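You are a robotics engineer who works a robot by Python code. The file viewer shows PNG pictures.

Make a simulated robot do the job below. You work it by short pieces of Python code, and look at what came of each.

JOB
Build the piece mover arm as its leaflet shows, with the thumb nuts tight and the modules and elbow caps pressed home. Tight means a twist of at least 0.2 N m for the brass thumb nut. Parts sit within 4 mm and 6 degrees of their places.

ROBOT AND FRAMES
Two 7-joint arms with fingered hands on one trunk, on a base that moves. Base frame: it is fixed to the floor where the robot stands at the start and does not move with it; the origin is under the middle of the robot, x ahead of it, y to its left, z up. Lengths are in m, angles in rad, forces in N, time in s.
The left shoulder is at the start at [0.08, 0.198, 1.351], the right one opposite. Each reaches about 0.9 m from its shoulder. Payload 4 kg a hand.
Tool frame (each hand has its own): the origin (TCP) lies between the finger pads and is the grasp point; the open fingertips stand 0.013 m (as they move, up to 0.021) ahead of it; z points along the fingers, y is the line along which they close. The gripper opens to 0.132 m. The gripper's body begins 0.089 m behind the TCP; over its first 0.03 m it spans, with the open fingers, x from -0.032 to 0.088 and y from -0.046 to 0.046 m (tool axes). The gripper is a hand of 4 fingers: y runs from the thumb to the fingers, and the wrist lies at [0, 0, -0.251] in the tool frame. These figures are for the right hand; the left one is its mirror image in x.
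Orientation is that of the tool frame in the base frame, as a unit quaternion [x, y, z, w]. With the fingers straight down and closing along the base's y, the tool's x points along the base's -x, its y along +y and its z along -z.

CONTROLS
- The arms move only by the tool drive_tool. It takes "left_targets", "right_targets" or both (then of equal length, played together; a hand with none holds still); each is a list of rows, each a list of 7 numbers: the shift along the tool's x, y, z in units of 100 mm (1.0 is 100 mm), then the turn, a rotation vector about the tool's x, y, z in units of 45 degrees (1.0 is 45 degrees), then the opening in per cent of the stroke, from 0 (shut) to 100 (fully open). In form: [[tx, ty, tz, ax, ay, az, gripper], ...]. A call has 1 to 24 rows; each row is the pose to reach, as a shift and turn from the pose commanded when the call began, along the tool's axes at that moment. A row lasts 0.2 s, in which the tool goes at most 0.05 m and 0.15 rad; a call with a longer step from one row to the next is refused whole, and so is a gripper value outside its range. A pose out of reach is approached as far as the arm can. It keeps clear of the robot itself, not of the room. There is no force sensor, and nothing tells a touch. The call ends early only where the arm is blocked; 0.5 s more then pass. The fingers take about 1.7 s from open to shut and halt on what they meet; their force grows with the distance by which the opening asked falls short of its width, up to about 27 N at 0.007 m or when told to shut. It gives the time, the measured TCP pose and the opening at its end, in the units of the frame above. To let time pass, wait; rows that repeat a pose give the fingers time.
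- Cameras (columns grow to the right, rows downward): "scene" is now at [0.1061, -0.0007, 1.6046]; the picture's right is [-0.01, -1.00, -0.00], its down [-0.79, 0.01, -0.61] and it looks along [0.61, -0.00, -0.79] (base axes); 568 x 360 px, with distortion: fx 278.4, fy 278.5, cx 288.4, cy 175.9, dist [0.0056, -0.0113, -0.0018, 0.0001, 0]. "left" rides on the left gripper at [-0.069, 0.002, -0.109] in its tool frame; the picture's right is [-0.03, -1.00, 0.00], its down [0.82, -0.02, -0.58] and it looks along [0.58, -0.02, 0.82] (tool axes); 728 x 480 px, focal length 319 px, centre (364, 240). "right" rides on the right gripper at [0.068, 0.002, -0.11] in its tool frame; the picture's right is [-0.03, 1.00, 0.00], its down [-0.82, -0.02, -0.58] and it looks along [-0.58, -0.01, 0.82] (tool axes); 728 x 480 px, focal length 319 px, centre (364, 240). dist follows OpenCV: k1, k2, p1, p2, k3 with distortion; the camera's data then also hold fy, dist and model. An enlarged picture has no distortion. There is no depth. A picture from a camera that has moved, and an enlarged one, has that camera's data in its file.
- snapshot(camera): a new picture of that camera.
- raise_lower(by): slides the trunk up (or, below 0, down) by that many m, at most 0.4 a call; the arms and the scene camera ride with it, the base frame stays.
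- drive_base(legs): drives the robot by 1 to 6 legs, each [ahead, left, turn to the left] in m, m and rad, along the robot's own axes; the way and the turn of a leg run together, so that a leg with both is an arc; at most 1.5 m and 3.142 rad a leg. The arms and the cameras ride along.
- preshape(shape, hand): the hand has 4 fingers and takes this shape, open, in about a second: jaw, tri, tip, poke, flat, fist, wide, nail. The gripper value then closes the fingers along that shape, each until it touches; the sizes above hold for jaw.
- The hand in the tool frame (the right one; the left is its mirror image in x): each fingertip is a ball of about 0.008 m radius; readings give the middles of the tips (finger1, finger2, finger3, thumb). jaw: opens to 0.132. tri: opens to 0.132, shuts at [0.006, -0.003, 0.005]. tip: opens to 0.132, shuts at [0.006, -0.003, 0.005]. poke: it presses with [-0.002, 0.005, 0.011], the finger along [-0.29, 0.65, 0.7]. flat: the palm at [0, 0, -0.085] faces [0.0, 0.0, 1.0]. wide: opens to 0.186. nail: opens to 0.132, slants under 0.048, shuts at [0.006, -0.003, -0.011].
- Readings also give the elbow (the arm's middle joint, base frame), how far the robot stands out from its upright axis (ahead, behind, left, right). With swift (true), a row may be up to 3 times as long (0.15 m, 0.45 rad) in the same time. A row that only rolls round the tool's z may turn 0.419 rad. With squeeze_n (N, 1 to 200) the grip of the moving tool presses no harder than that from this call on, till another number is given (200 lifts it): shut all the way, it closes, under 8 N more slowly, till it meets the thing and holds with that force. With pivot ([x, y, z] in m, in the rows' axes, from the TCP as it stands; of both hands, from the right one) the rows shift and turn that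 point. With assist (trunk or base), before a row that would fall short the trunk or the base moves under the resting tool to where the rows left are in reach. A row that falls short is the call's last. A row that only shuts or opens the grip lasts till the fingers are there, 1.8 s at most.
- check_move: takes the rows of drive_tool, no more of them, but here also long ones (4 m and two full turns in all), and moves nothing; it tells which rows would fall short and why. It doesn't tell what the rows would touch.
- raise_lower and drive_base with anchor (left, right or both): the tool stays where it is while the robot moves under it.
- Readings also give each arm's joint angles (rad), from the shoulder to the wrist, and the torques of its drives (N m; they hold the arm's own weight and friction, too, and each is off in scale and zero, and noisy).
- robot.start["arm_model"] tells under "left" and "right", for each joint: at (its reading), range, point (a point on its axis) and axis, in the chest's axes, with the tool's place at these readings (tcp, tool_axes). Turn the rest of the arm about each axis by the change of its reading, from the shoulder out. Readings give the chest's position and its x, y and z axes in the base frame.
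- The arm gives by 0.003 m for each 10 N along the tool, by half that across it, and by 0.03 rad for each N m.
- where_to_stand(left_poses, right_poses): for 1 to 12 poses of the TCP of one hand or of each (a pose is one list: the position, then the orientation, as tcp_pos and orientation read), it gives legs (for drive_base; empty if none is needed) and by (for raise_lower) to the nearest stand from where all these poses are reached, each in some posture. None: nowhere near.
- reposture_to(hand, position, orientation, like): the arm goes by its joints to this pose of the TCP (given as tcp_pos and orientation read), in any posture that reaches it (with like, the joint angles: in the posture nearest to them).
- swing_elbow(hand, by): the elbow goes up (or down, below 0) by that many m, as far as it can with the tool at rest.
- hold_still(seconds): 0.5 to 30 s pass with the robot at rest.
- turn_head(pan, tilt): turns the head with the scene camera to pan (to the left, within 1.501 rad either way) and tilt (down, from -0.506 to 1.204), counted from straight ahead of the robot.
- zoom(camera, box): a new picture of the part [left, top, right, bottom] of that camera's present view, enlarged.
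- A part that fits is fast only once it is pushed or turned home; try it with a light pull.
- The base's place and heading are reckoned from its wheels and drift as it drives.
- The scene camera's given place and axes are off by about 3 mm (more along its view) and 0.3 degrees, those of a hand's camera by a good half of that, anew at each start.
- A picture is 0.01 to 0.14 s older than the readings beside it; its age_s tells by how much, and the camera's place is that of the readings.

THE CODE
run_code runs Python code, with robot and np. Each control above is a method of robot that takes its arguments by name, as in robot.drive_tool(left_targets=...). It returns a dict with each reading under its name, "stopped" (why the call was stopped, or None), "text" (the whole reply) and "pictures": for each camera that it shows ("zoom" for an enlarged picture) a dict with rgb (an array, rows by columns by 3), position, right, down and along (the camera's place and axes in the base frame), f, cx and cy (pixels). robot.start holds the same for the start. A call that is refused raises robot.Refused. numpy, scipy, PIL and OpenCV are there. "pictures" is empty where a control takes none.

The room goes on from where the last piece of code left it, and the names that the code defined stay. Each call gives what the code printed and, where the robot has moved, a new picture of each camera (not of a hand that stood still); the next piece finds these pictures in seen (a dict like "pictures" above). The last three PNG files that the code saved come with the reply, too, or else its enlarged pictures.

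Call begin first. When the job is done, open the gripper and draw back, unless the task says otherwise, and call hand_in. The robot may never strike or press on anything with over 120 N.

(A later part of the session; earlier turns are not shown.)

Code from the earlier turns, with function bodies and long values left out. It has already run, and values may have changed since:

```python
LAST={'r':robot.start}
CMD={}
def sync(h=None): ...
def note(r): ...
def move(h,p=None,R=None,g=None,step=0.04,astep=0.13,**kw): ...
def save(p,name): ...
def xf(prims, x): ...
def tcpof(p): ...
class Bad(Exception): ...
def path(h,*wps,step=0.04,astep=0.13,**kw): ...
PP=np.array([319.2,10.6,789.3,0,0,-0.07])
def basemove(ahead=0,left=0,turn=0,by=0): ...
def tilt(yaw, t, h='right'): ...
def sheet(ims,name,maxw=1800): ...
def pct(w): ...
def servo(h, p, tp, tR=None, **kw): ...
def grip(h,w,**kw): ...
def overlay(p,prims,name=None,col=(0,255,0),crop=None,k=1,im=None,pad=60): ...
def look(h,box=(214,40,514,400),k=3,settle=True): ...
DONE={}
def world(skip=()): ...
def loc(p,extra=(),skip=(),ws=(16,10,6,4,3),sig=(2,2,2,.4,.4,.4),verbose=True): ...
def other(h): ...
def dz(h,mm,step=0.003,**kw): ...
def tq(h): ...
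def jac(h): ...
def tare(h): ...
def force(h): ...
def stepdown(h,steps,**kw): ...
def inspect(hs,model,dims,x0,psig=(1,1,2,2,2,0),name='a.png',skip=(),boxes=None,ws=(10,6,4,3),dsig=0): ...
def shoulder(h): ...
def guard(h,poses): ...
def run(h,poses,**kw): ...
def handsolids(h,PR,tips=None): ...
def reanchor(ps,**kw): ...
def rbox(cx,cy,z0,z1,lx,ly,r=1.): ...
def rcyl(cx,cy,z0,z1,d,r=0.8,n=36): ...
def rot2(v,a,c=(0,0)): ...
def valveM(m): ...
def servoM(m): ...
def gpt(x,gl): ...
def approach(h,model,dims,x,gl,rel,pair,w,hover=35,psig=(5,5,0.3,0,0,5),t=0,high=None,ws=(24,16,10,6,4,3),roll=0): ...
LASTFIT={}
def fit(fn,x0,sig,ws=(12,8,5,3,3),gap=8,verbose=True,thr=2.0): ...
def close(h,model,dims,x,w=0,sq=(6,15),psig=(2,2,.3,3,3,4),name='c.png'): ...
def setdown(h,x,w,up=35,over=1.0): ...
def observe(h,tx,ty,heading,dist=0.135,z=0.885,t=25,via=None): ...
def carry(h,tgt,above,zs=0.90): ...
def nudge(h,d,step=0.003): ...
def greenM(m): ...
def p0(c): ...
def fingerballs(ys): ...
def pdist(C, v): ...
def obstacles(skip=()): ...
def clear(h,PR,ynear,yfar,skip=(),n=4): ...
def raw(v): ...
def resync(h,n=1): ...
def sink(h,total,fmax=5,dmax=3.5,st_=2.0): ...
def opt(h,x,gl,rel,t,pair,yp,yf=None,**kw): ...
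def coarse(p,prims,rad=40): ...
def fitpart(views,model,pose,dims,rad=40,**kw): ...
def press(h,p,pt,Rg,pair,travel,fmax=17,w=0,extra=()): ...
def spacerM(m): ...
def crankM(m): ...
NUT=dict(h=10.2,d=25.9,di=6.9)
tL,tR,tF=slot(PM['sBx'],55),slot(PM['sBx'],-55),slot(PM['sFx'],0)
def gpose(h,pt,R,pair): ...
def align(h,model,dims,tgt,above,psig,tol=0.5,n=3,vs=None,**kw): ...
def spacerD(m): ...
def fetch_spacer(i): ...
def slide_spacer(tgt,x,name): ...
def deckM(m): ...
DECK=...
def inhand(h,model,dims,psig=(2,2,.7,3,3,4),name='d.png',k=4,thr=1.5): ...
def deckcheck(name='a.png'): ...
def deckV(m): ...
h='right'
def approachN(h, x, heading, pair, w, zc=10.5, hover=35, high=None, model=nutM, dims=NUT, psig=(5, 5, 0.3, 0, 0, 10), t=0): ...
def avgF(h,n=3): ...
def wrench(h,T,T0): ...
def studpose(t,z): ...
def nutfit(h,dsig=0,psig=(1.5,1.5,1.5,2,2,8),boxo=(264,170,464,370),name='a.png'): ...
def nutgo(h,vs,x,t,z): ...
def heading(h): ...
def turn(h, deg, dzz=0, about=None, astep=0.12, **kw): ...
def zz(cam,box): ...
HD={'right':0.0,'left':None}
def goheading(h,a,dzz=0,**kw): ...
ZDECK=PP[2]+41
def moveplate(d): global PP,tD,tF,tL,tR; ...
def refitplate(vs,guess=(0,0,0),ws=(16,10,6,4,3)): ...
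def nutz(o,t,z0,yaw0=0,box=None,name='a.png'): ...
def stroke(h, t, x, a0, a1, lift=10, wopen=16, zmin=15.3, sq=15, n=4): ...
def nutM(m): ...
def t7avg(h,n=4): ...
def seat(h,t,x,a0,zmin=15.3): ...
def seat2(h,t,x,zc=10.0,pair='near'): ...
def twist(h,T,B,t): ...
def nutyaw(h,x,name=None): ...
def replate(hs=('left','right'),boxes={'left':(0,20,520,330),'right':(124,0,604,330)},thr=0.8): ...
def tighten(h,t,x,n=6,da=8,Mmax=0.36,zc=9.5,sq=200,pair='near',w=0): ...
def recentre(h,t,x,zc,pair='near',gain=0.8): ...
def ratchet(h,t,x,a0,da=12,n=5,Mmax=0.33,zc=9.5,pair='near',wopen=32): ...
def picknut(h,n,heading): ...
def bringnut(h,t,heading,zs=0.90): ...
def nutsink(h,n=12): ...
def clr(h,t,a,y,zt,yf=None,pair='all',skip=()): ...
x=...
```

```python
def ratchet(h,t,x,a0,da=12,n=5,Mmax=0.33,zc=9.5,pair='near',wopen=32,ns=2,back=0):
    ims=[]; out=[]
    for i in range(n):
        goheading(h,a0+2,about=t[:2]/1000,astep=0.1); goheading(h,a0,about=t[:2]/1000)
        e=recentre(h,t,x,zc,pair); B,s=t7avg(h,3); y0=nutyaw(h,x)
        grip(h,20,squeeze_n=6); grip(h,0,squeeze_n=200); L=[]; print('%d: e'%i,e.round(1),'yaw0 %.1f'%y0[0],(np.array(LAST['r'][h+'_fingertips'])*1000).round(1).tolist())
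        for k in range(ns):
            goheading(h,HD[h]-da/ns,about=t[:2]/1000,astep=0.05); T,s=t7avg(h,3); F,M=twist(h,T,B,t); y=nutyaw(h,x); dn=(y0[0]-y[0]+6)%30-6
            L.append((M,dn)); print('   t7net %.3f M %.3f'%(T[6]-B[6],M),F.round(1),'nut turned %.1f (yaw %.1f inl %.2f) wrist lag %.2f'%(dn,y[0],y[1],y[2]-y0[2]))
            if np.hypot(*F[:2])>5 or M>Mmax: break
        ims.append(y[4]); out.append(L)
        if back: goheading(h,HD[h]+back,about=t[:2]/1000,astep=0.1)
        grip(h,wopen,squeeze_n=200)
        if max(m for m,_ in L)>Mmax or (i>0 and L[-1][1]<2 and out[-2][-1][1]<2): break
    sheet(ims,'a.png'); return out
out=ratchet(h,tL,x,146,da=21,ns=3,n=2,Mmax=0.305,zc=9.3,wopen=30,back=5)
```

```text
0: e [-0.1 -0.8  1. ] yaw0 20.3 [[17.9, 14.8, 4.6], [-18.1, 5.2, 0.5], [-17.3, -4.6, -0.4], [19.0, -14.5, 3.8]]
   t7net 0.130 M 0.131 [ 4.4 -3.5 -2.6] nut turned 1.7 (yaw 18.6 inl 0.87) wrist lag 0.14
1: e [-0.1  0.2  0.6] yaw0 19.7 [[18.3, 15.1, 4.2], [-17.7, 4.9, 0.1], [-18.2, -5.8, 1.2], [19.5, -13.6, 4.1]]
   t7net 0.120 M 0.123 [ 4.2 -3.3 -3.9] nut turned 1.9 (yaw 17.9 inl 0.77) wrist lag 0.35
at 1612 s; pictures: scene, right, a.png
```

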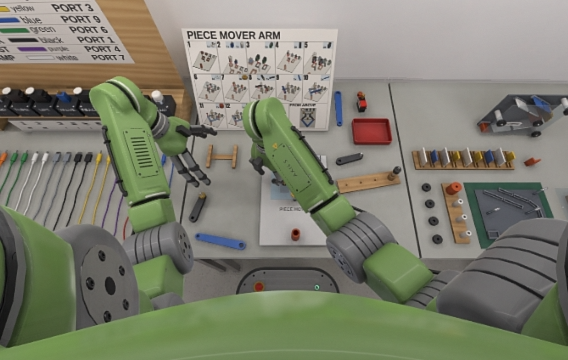

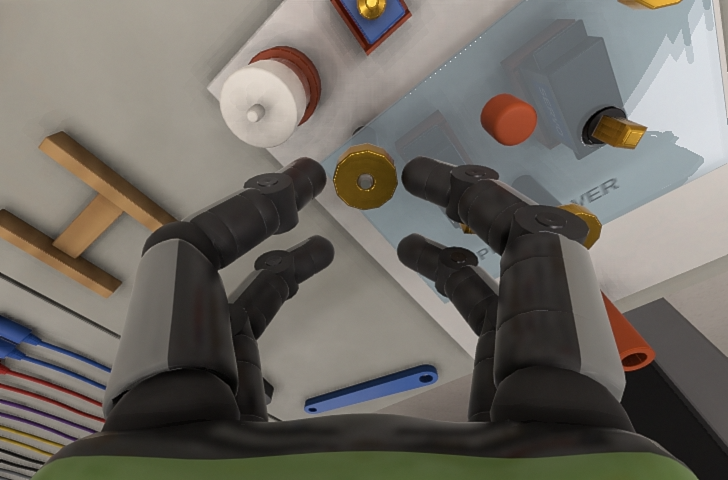

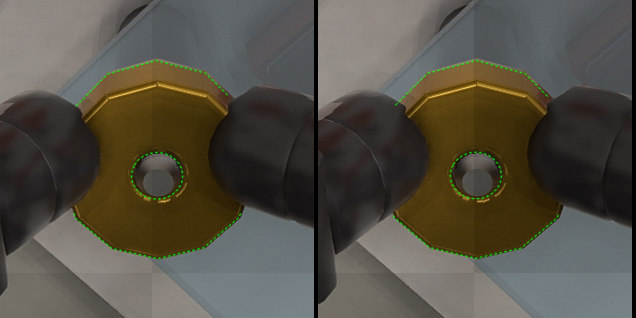

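```python
def recentre(h,t,x,zc,pair='near',b=0,n=3):
    a=np.radians(HD[h]); tt=t[:2]+b*np.array([np.cos(a),np.sin(a)])
    for i in range(n+1):
        p=loc(look(h,(124,0,564,400),2),xf(nutM(NUT),x),verbose=False); P,R=tcpof(p); e=(P-gpose(h,np.r_[tt/1000,(ZDECK+zc)/1000],R,pair))*1000
        if np.hypot(*e[:2])>3.5 or LASTFIT['inl']<0.5: raise Bad('off centre %s %.2f'%(e,LASTFIT['inl']))
        if np.linalg.norm(e)<0.55 or i==n: break
        nudge(h,-0.7*e)
    return e
def ratchet(h,t,x,a0,da=12,n=5,Mmax=0.33,zc=9.5,pair='near',wopen=32,ns=2,back=0,b=0,sq=200):
    ims=[]; out=[]
    for i in range(n):
        goheading(h,a0+2,about=t[:2]/1000,astep=0.1); goheading(h,a0,about=t[:2]/1000)
        e=recentre(h,t,x,zc,pair,b); B,s=t7avg(h,3); y0=nutyaw(h,x)
        grip(h,20,squeeze_n=6); grip(h,0,squeeze_n=sq); L=[]; F,M=twist(h,t7avg(h,2)[0],B,t)
        print('%d: b %.1f e'%(i,b),e.round(1),'yaw0 %.1f M0 %.2f'%(y0[0],M),F.round(1),(np.array(LAST['r'][h+'_fingertips'])*1000)[[0,3]].round(1).tolist())
        for k in range(ns):
            goheading(h,HD[h]-da/ns,about=t[:2]/1000,astep=0.05); T,s=t7avg(h,3); F,M=twist(h,T,B,t); y=nutyaw(h,x); dn=(y0[0]-y[0]+6)%30-6
            L.append((M,dn)); print('   t7net %.3f M %.3f'%(T[6]-B[6],M),F.round(1),'nut turned %.1f (yaw %.1f inl %.2f) wrist lag %.2f'%(dn,y[0],y[1],y[2]-y0[2]))
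            if np.hypot(*F[:2])>5 or M>Mmax: break
        ims.append(y[4]); out.append(L); a=np.radians(HD[h]); b=float(np.clip(b-0.12*(F[0]*np.cos(a)+F[1]*np.sin(a)),-1.5,1.5))
        if back: goheading(h,HD[h]+back,about=t[:2]/1000,astep=0.1)
        grip(h,wopen,squeeze_n=200)
        if max(m for m,_ in L)>Mmax: break
    sheet(ims,'a.png'); return out
x=replate(boxes={'left':(100,120,600,360),'right':(124,0,728,400)})(x)
out=ratchet(h,tL,x,145,da=21,ns=3,n=3,Mmax=0.305,zc=9.4,wopen=30,back=5,b=0.8,sq=20)
```

```text
fit: n 2171 inl 0.76 med 0.61 | pose [310.35  14.9    0.     0.     0.     0.  ] sd [0.52 0.5  0.   0.   0.   0.11] 
plate moved [-1.57 -0.02  0.  ] inl 0.76
0: b 0.8 e [ 0.5 -0.  -0.2] yaw0 19.7 M0 0.01 [ 4.4 -1.9 -1.8] [[18.1, 15.2, 3.8], [19.4, -13.3, 4.4]]
   t7net 0.153 M 0.145 [ 4.7 -3.4 -1.7] nut turned 10.1 (yaw 9.6 inl 0.62) wrist lag 0.32
1: b 1.5 e [-0.  -0.3 -0.3] yaw0 19.2 M0 -0.09 [-6.8  4.3  1.6] [[18.2, 3.6, 2.7], [18.4, -3.4, 3.0]]
   t7net 0.013 M -0.001 [-4.2  4.6 -3. ] nut turned 7.0 (yaw 12.3 inl 0.24) wrist lag -0.31
Traceback (most recent call last):
  File "code169", line 26, in <module>
    out=ratchet(h,tL,x,145,da=21,ns=3,n=3,Mmax=0.305,zc=9.4,wopen=30,back=5,b=0.8,sq=20)
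  File "code169", line 13, in ratchet
    e=recentre(h,t,x,zc,pair,b); B,s=t7avg(h,3); y0=nutyaw(h,x)
  File "code169", line 5, in recentre
    if np.hypot(*e[:2])>3.5 or LASTFIT['inl']<0.5: raise Bad('off centre %s %.2f'%(e,LASTFIT['inl']))
                                                   ^^^^^^^^^^^^^^^^^^^^^^^^^^^^^^^^^^^^^^^^^^^^^^^^^^
Bad: off centre [-0.948  -1.4443  2.5438] 0.13
at 1644 s; pictures: scene, a.png
```

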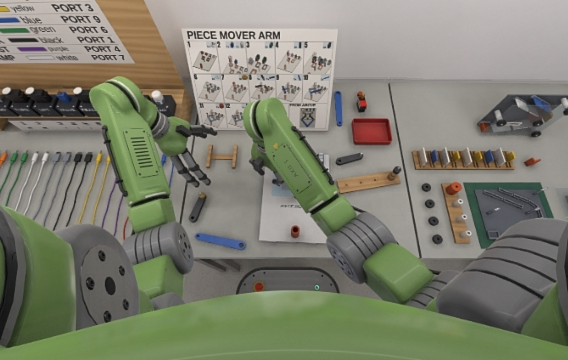

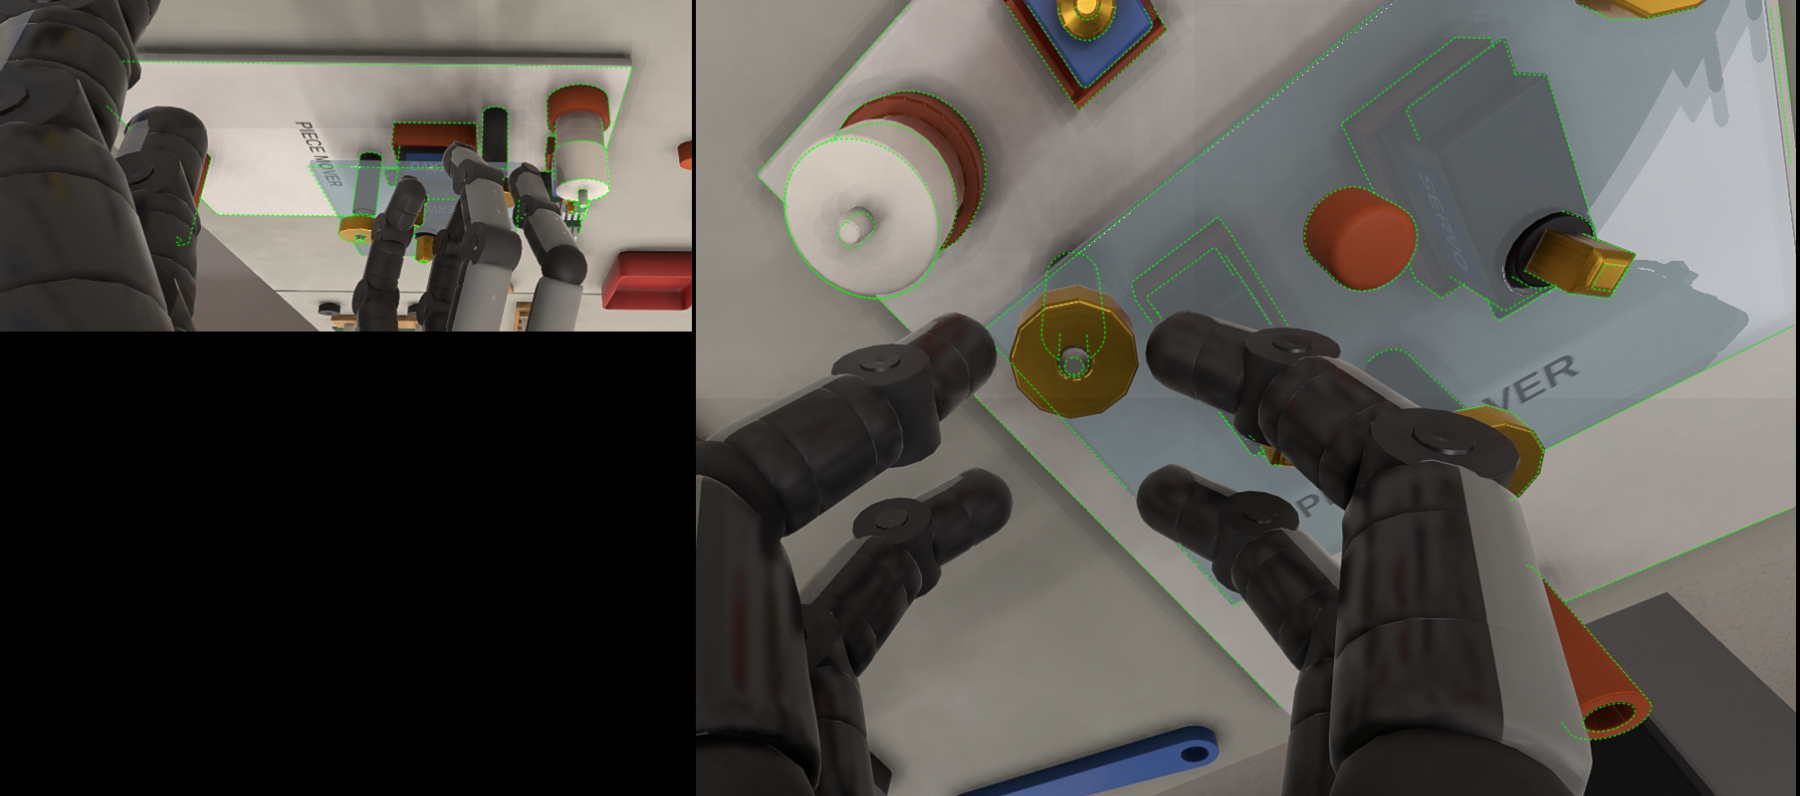

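```python
print(tq(h)); dz(h,25,step=0.005); note(robot.hold_still(seconds=0.6))
pl=look('left',(100,120,600,360),2); pr_=look('right',(124,0,728,400),2,settle=False)
overlay(pl,world(),name='l.png'); overlay(pr_,world(),name='r.png')
```

```text
[-0.57, 9.84, 11.43, 5.9, 0.11, 0.03, 0.07]
at 1647 s; pictures: scene, right, l.png, r.png
```

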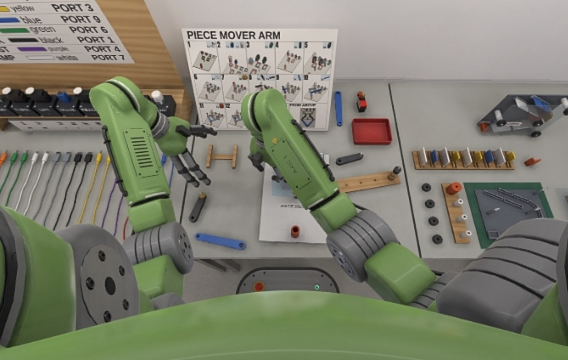

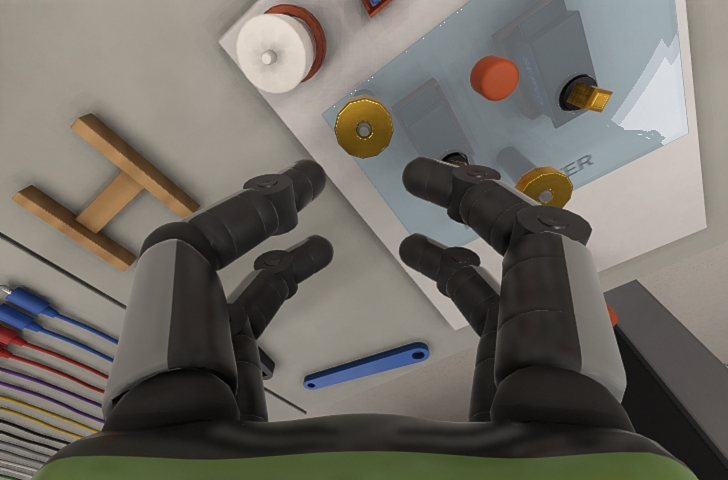

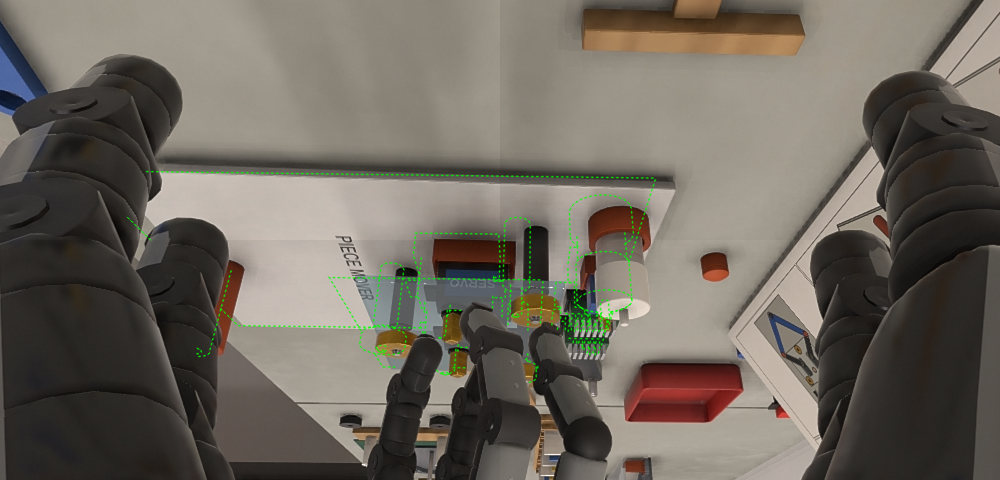

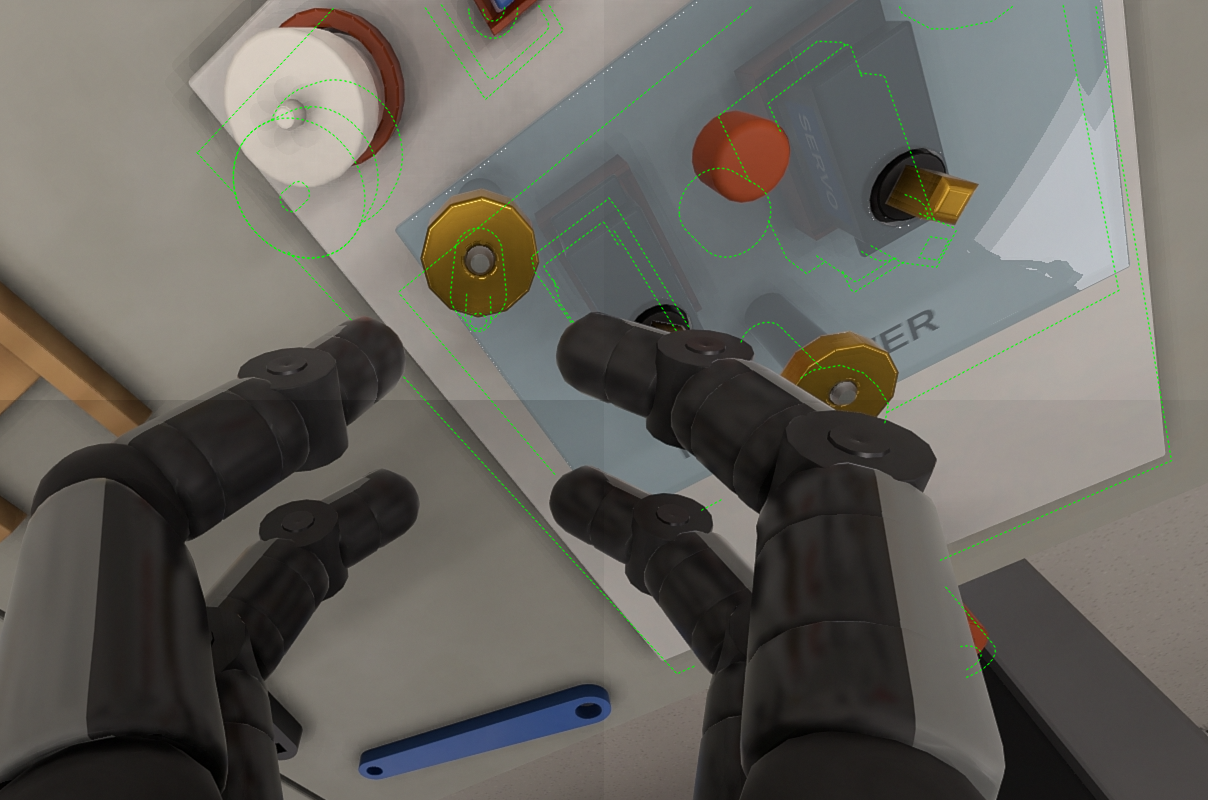

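```python
d=refitplate([pl,pr_],(12,-9,-2),ws=(20,14,10,6,4,3)); print(d,LASTFIT['inl'])
if LASTFIT['inl']>0.6:
    x=moveplate(d)(x); print(PP); x=replate(boxes={'left':(100,120,600,360),'right':(124,0,728,400)})(x)
```

```text
fit: n 2276 inl 0.80 med 0.57 | pose [318.14   4.47   0.     0.     0.    -2.4 ] sd [0.53 0.49 0.   0.   0.   0.11] 
[  7.7889 -10.4256  -2.4029] 0.79701230228471
[318.1374   4.4728 789.3      0.       0.      -1.6431]
fit: n 2273 inl 0.80 med 0.56 | pose [318.1    4.44   0.     0.     0.    -0.01] sd [0.53 0.49 0.   0.   0.   0.11] 
plate moved [-0.04 -0.04 -0.01] inl 0.80
at 1648 s; pictures: scene, a.png
```

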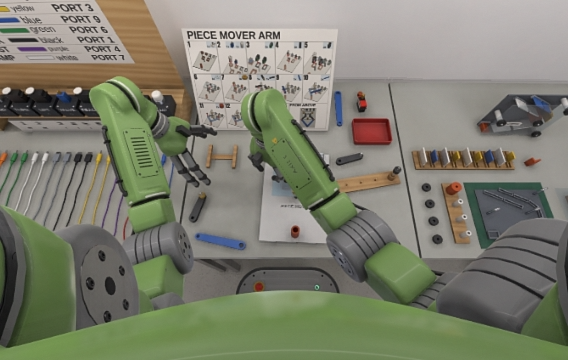

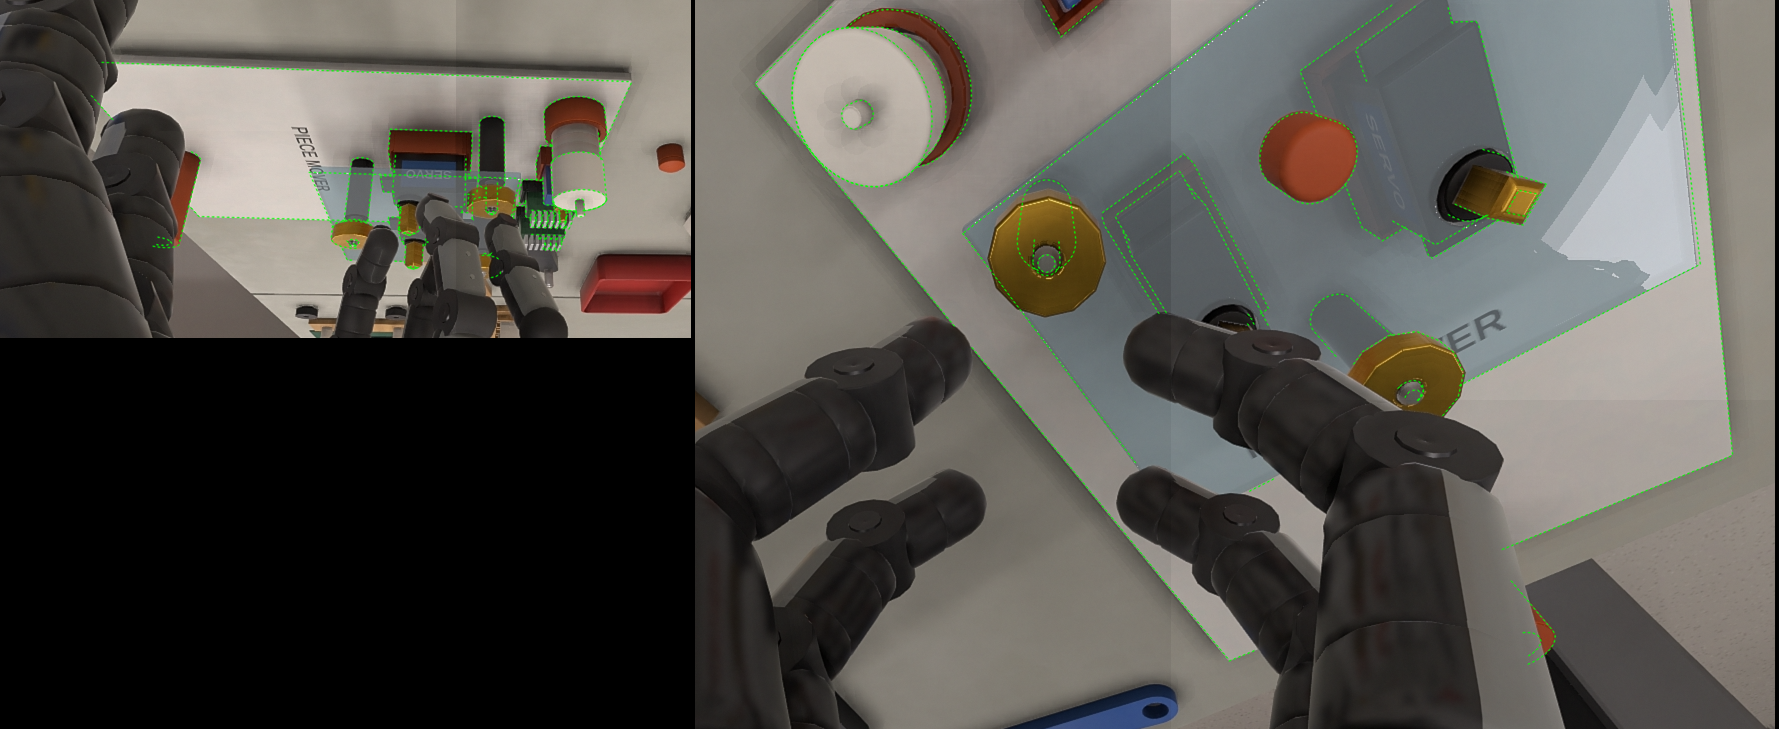

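```python
goheading(h,140,astep=0.1)
p=loc(look(h,(124,0,564,400),2),xf(nutM(NUT),x),verbose=False); servo(h,p,gpose(h,np.r_[tL[:2]/1000,(ZDECK+35)/1000],tcpof(p)[1],'near'),step=0.005)
seat2(h,tL,x,10.5); e=recentre(h,tL,x,10.5,b=0.5); T0,Z0=avgF(h,3)
for i in range(6):
    dz(h,-0.7); T,Z=avgF(h,3); F=wrench(h,T,T0); p=loc(look(h,(124,0,564,400),2,settle=False),xf(nutM(NUT),x),verbose=False); P,R=tcpof(p)
    print('cmd zc %.1f meas %.1f cam %.1f'%(CMD[h][0][2]*1000-5-ZDECK,Z[2]*1000-5-ZDECK,(P+R.apply([0.018,0,0.005]))[2]*1000-ZDECK),F.round(1),R.apply([0,0,1]).round(4))
    if F[2]>2.0: break
q=loc(look('left',(300,230,440,330),7,settle=False),xf(nutM(NUT),x),verbose=False); overlay(q,xf(nutM(NUT),x)+xf(deckM(DECK),DONE['deck'][2]),name='l.png')
save(look(h,(284,100,444,260),5,settle=False),'a.png')
```

```text
err [-0.2  0.2  2.5]
cmd zc 9.5 meas 10.7 cam 9.9 [0.1 0.  0. ] [-0.0028  0.0005 -1.    ]
cmd zc 8.8 meas 9.8 cam 9.3 [0.1 0.1 0. ] [-0.004  -0.0003 -1.    ]
cmd zc 8.1 meas 9.6 cam 8.8 [-0.1 -0.1  0.7] [-0.0029  0.001  -1.    ]
cmd zc 7.4 meas 9.5 cam 8.7 [-0.4 -0.4  1.7] [-0.0044 -0.0007 -1.    ]
cmd zc 6.7 meas 7.8 cam 8.4 [-0.8 -1.   4.4] [-0.0057 -0.0022 -1.    ]
at 1668 s; pictures: scene, right, l.png, a.png
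```

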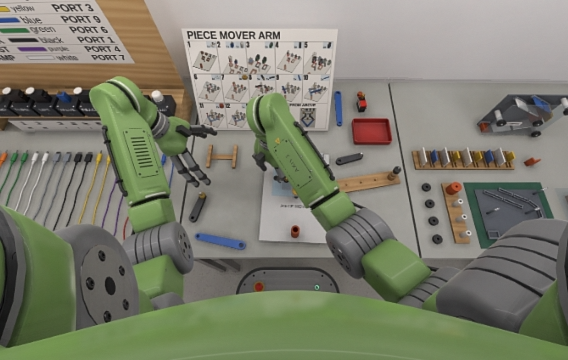

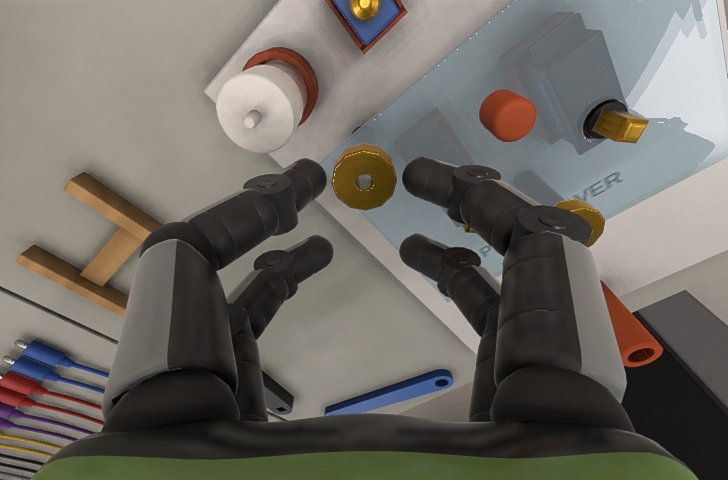

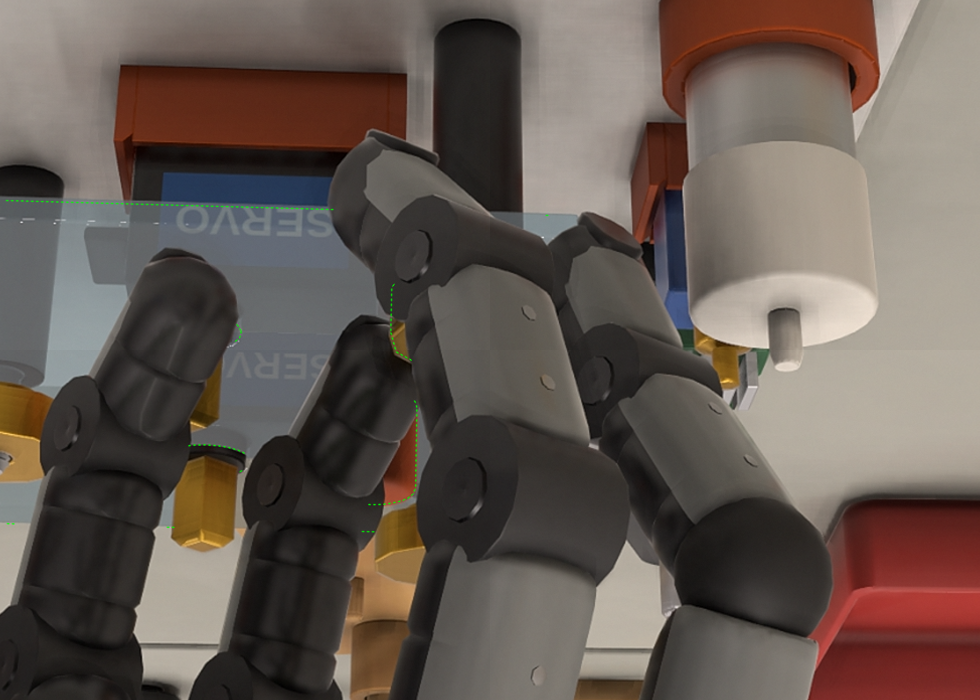

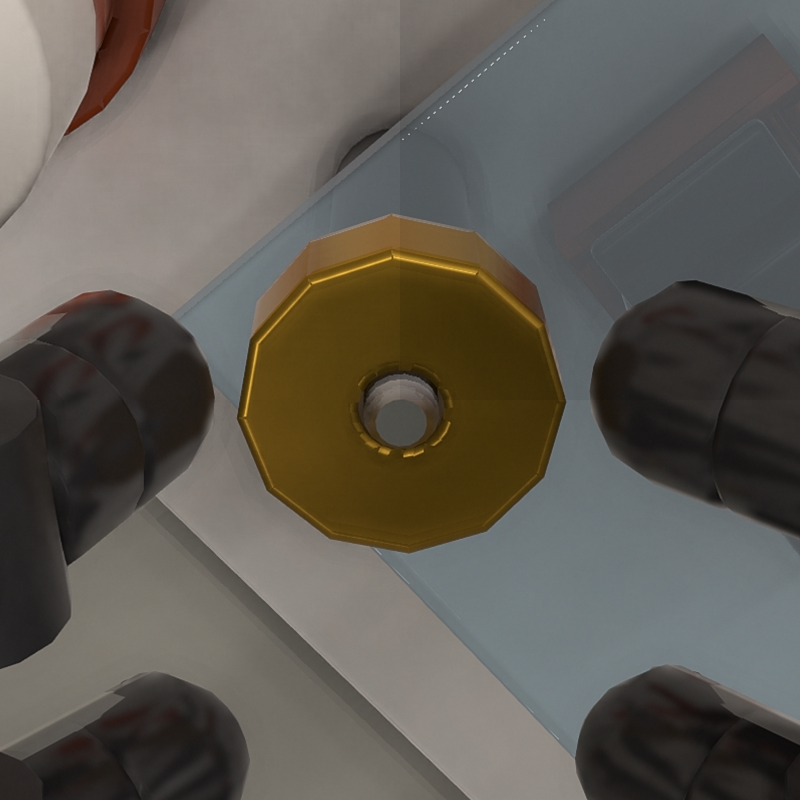

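```python
dz(h,25,step=0.005); grip(h,13,squeeze_n=200)
move(h,np.r_[tL[:2]/1000,CMD[h][0][2]],step=0.005)
y0=nutz('left',tL,44,name='b.png')
seat(h,tL,x,193,zmin=15.0); B,s=t7avg(h,4)
grip(h,0,squeeze_n=15); Mp=0
for a in np.arange(178,100,-15):
    goheading(h,a,astep=0.1); T,s=t7avg(h,3); F,M=twist(h,T,B,tL)
    print(a,'t7 net %.3f M %.3f'%(T[6]-B[6],M),F.round(1),(np.array(LAST['r'][h+'_fingertips'])[:,1:]*1000).round(1).tolist())
    if np.hypot(*F[:2])>4.5: break
grip(h,12,squeeze_n=200); dz(h,16,step=0.005); goheading(h,180,astep=0.4)
y1=nutz('left',tL,44,name='a.png')
```

```text
nut z 44.28 yaw 25.9 inl 0.88 plate inl 0.77 shift px [5. 0.]
err [0.  0.  1.7]
178 t7 net 0.055 M 0.056 [ 0.  -0.6 -1.2] [[5.6, 4.1], [5.7, 5.3], [-4.2, 4.9], [-4.9, 5.5]]
163 t7 net 0.012 M 0.012 [-0.3 -0.7 -0.8] [[2.1, 4.0], [3.0, 4.1], [-2.9, 4.2], [-4.6, 2.9]]
148 t7 net 0.152 M 0.152 [-0.5 -3.   1.3] [[-0.4, 3.3], [4.9, 4.1], [-1.2, 3.8], [-5.7, 5.3]]
133 t7 net 0.182 M 0.183 [-0.5 -2.6  1.7] [[-0.4, 3.3], [4.9, 4.1], [-1.2, 3.8], [-5.7, 5.3]]
118 t7 net 0.208 M 0.211 [-2.6 -3.2  2.5] [[-0.6, 2.9], [4.9, 4.1], [-1.7, 4.4], [-5.7, 5.3]]
103 t7 net 0.282 M 0.283 [-2.3 -3.2  2.6] [[-0.6, 2.9], [6.6, 5.1], [-0.6, 3.4], [-5.7, 5.3]]
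nut z 44.16 yaw 1.8 inl 0.96 plate inl 0.77 shift px [ 5. -0.]
at 1703 s; pictures: scene, right, b.png, a.png
```

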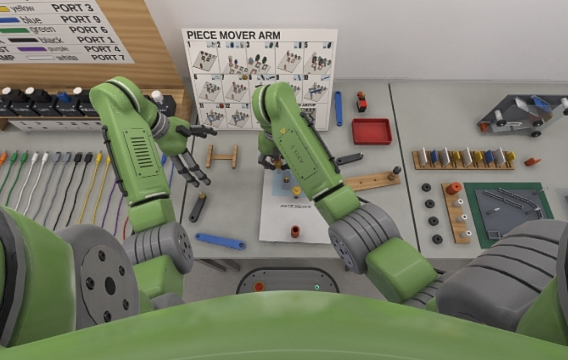

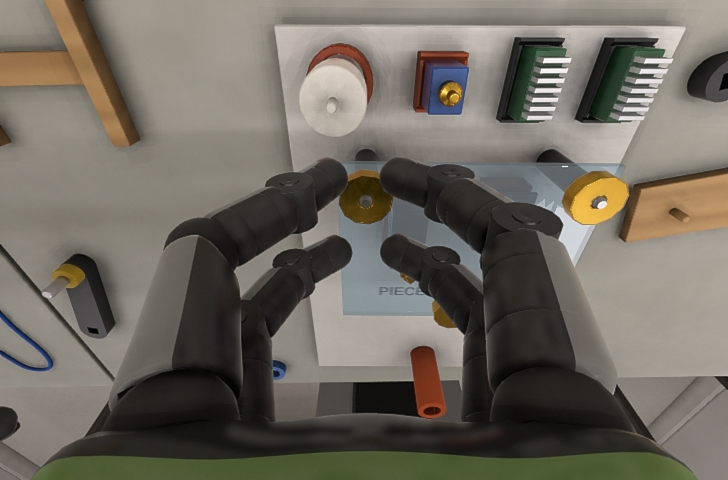

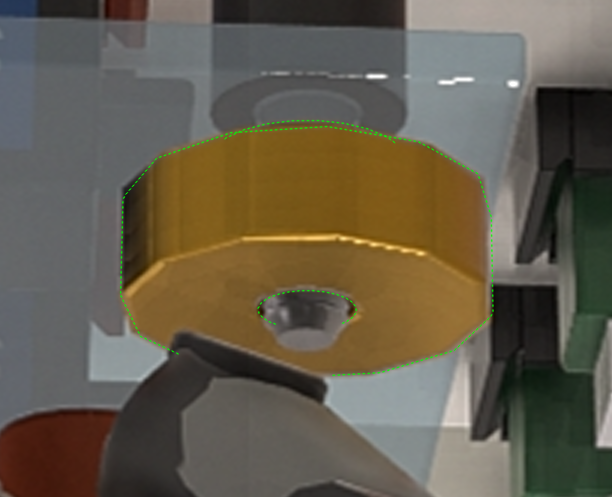

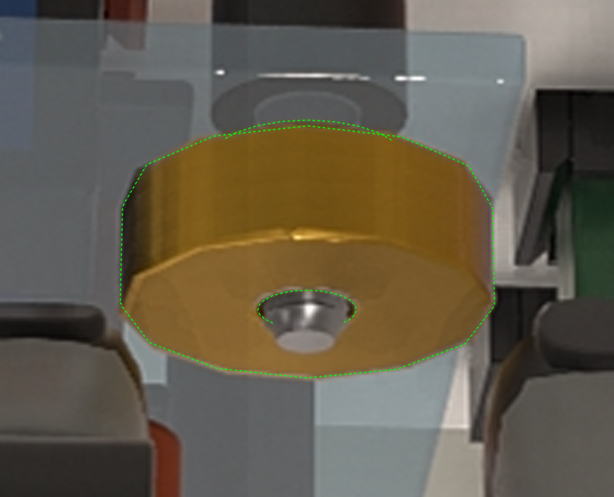

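```python
def pinchtest(h,t,x,a0,steps,zc=9.3,b=0.5,sqs=(10,16),wopen=30,back=6,Mmax=0.31):
    goheading(h,a0+2,about=t[:2]/1000,astep=0.1); goheading(h,a0,about=t[:2]/1000)
    e=recentre(h,t,x,zc,'near',b); B,s=t7avg(h,4); y0=nutyaw(h,x); print('e',e.round(1),'yaw0 %.1f'%y0[0]); ims=[y0[4]]
    grip(h,20,squeeze_n=6); ok=True; turned=0
    for sq in sqs:
        grip(h,0,squeeze_n=sq); F,M=twist(h,t7avg(h,2)[0],B,t); print(' sq',sq,'M %.2f'%M,F.round(1),(np.array(LAST['r'][h+'_fingertips'])*1000)[[0,3]].round(1).tolist())
        if np.hypot(*F[:2])>2.8: ok=False; break
    for da in (steps if ok else ()):
        goheading(h,HD[h]-da,about=t[:2]/1000,astep=0.05); turned+=da; T,s=t7avg(h,3); F,M=twist(h,T,B,t); y=nutyaw(h,x); dn=(y0[0]-y[0]+6)%30-6; ims.append(y[4])
        print('   t7net %.3f M %.3f'%(T[6]-B[6],M),F.round(1),'nut turned %.1f (yaw %.1f inl %.2f) wrist lag %.2f'%(dn,y[0],y[1],y[2]-y0[2]))
        if np.hypot(*F[:2])>3.8 or M>Mmax: break
    if turned>10: goheading(h,HD[h]+back,about=t[:2]/1000,astep=0.1)
    grip(h,wopen,squeeze_n=200); sheet(ims,'a.png')
dz(h,10,step=0.005); goheading(h,140,astep=0.3); grip(h,30)
x=replate(boxes={'left':(100,120,600,360),'right':(124,0,728,400)})(x)
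seat2(h,tL,x,9.6)
pinchtest(h,tL,x,141,(6,5,4,4))
```

```text
fit: n 2466 inl 0.78 med 0.56 | pose [318.25   4.05   0.     0.     0.    -0.1 ] sd [0.52 0.49 0.   0.   0.   0.11] 
plate moved [ 0.11 -0.42 -0.1 ] inl 0.78
err [ 0.1 -0.1  2.4]
e [ 0.  -0.3  0.1] yaw0 6.4
 sq 10 M 0.01 [ 1.1 -0.6 -0.3] [[17.8, 14.7, 5.2], [17.9, -15.0, 3.9]]
 sq 16 M 0.02 [ 2.2 -2.   0.5] [[17.9, 14.3, 5.1], [19.1, -13.6, 5.0]]
at 1726 s; pictures: scene, right, a.png
```

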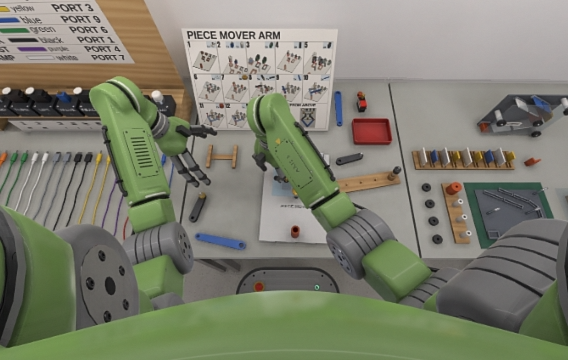

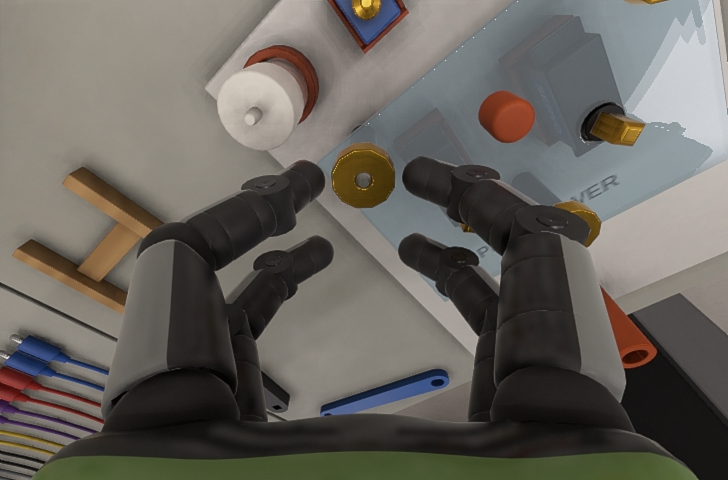

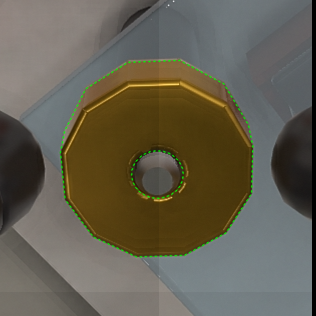

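```python
dz(h,60,step=0.012); dz('left',20,step=0.01)
basemove(ahead=-0.135,left=-0.015)
ps=[look('left',(100,120,728,400),2),look('right',(60,0,604,330),2,settle=False)]
qs=reanchor(ps); sync(); sheet([overlay(q,world()) for q in qs],'a.png')
HD['right']=heading('right'); print(HD)
Rl=tilt(-75,28,'left'); hp=np.r_[0.105,0.078,(PP[2]+9)/1000]; Pl=gpose('left',hp,Rl,'near')
print(Pl,clear('left',(Pl,Rl),20,20,skip=('plate',)), Pl+Rl.apply([0,0,-0.251])-shoulder('left'))
```

```text
base in T [-0.3345  0.0111  0.    ] 0.5360200950901604 chest z 1.327
fit: n 538 inl 0.85 med 0.41 |   cam left corr [ 1.42  0.56 -0.28  0.17  0.06 -0.07] sd [0.7  0.54 0.39 0.08 0.1  0.06]
fit: n 286 inl 0.86 med 0.18 |   cam right corr [-1.8  -0.76 -0.52  0.06 -0.03  0.01] sd [0.39 0.38 0.21 0.1  0.09 0.05]
shift [[ 1.5313  0.2167  0.2862]
 [ 2.0016  0.7456 -0.093 ]] [[ 0.173   0.0404  0.0842]
 [-0.0259 -0.0568 -0.0285]]
{'right': np.float64(141.0283808083717), 'left': None}
[0.1092 0.0651 0.8112] {'deckplate': 3.0, 'table': 6.4, 'post': 16.8, 'svL': 34.7} [ 0.332  -0.0306 -0.2945]
at 1731 s; pictures: scene, right, left, a.png
```

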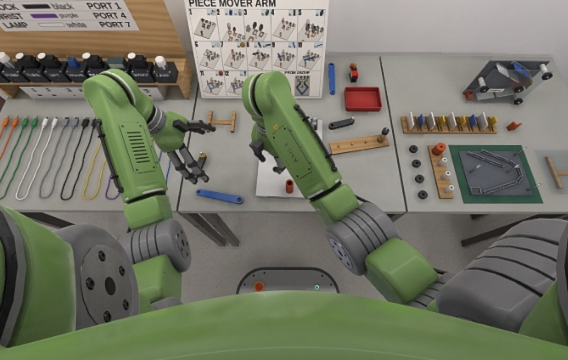

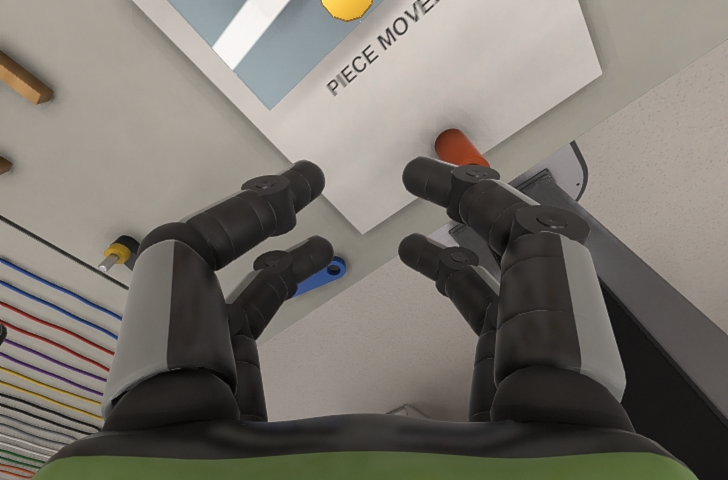

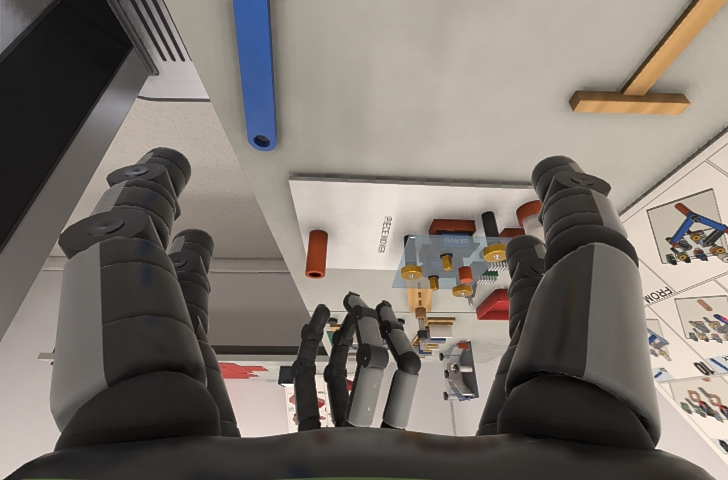

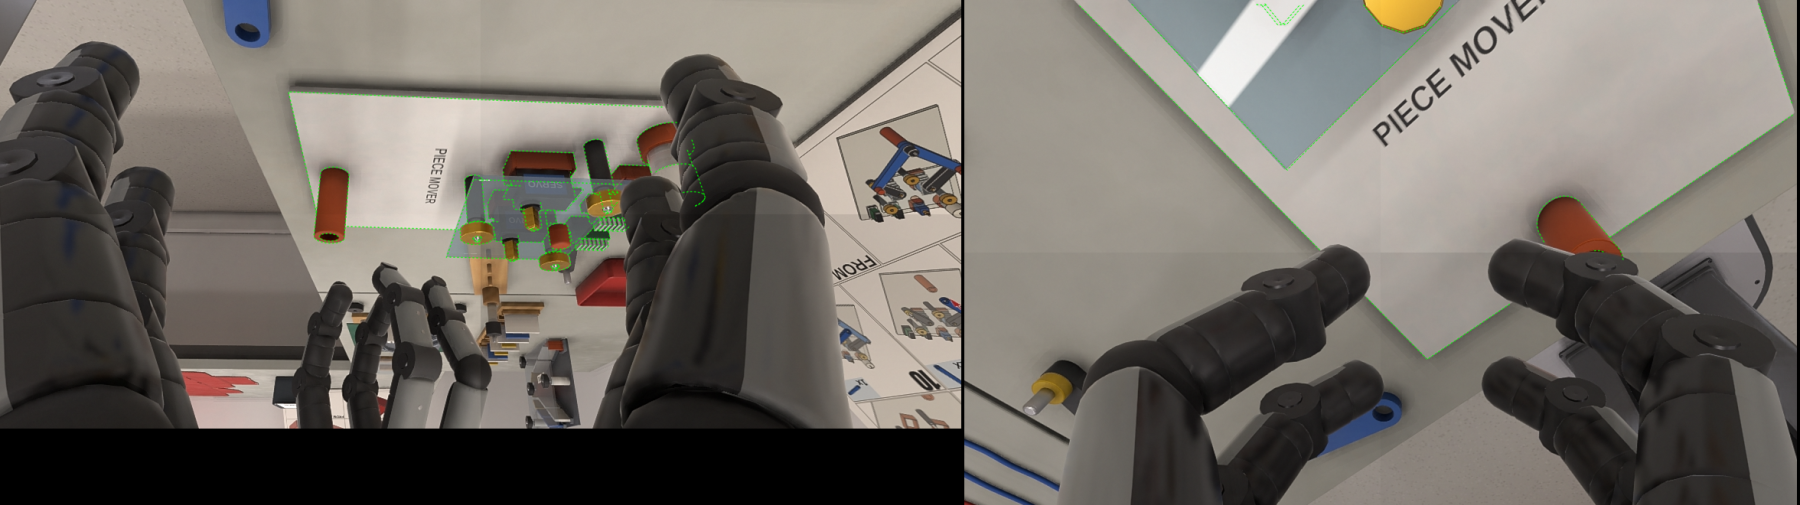

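```python
Rg=tilt(141,0,h); move(h,gpose(h,np.r_[tL[:2]/1000,0.905],Rg,'near'),Rg); HD[h]=141
Rl=tilt(-90,28,'left'); hp=np.r_[0.098,0.082,(PP[2]+10)/1000]; Pl=gpose('left',hp,Rl,'near')
print(clear('left',(Pl,Rl),20,20,skip=('plate',)))
path('left',([Pl[0],Pl[1]+0.06,0.90],Rl,pct(24)),(Pl+[0,0.005,0.04],None,None),step=0.025)
move('left',Pl+[0,0,0.004],step=0.01); note(robot.hold_still(seconds=0.6)); tare('left')
sink('left',18,fmax=14,dmax=3.5,st_=2.0); print(force('left').round(1))
seat2(h,tL,x,9.6)
```

```text
{'table': 7.4, 'deckplate': 13.6, 'post': 22.8, 'nF': 39.6}
2.0:lag-0.4,F0.6  4.0:lag0.9,F1.8  6.0:lag2.6,F6.3  8.0:lag4.6,F13.2  10.0:lag6.5,F17.8  
[-3.5  2.3 17.8]
err [-0.2 -0.2  1.7]
at 1747 s; pictures: scene, right, left, 5350_zoom.png, 5351_zoom.png, 5352_zoom.png
```

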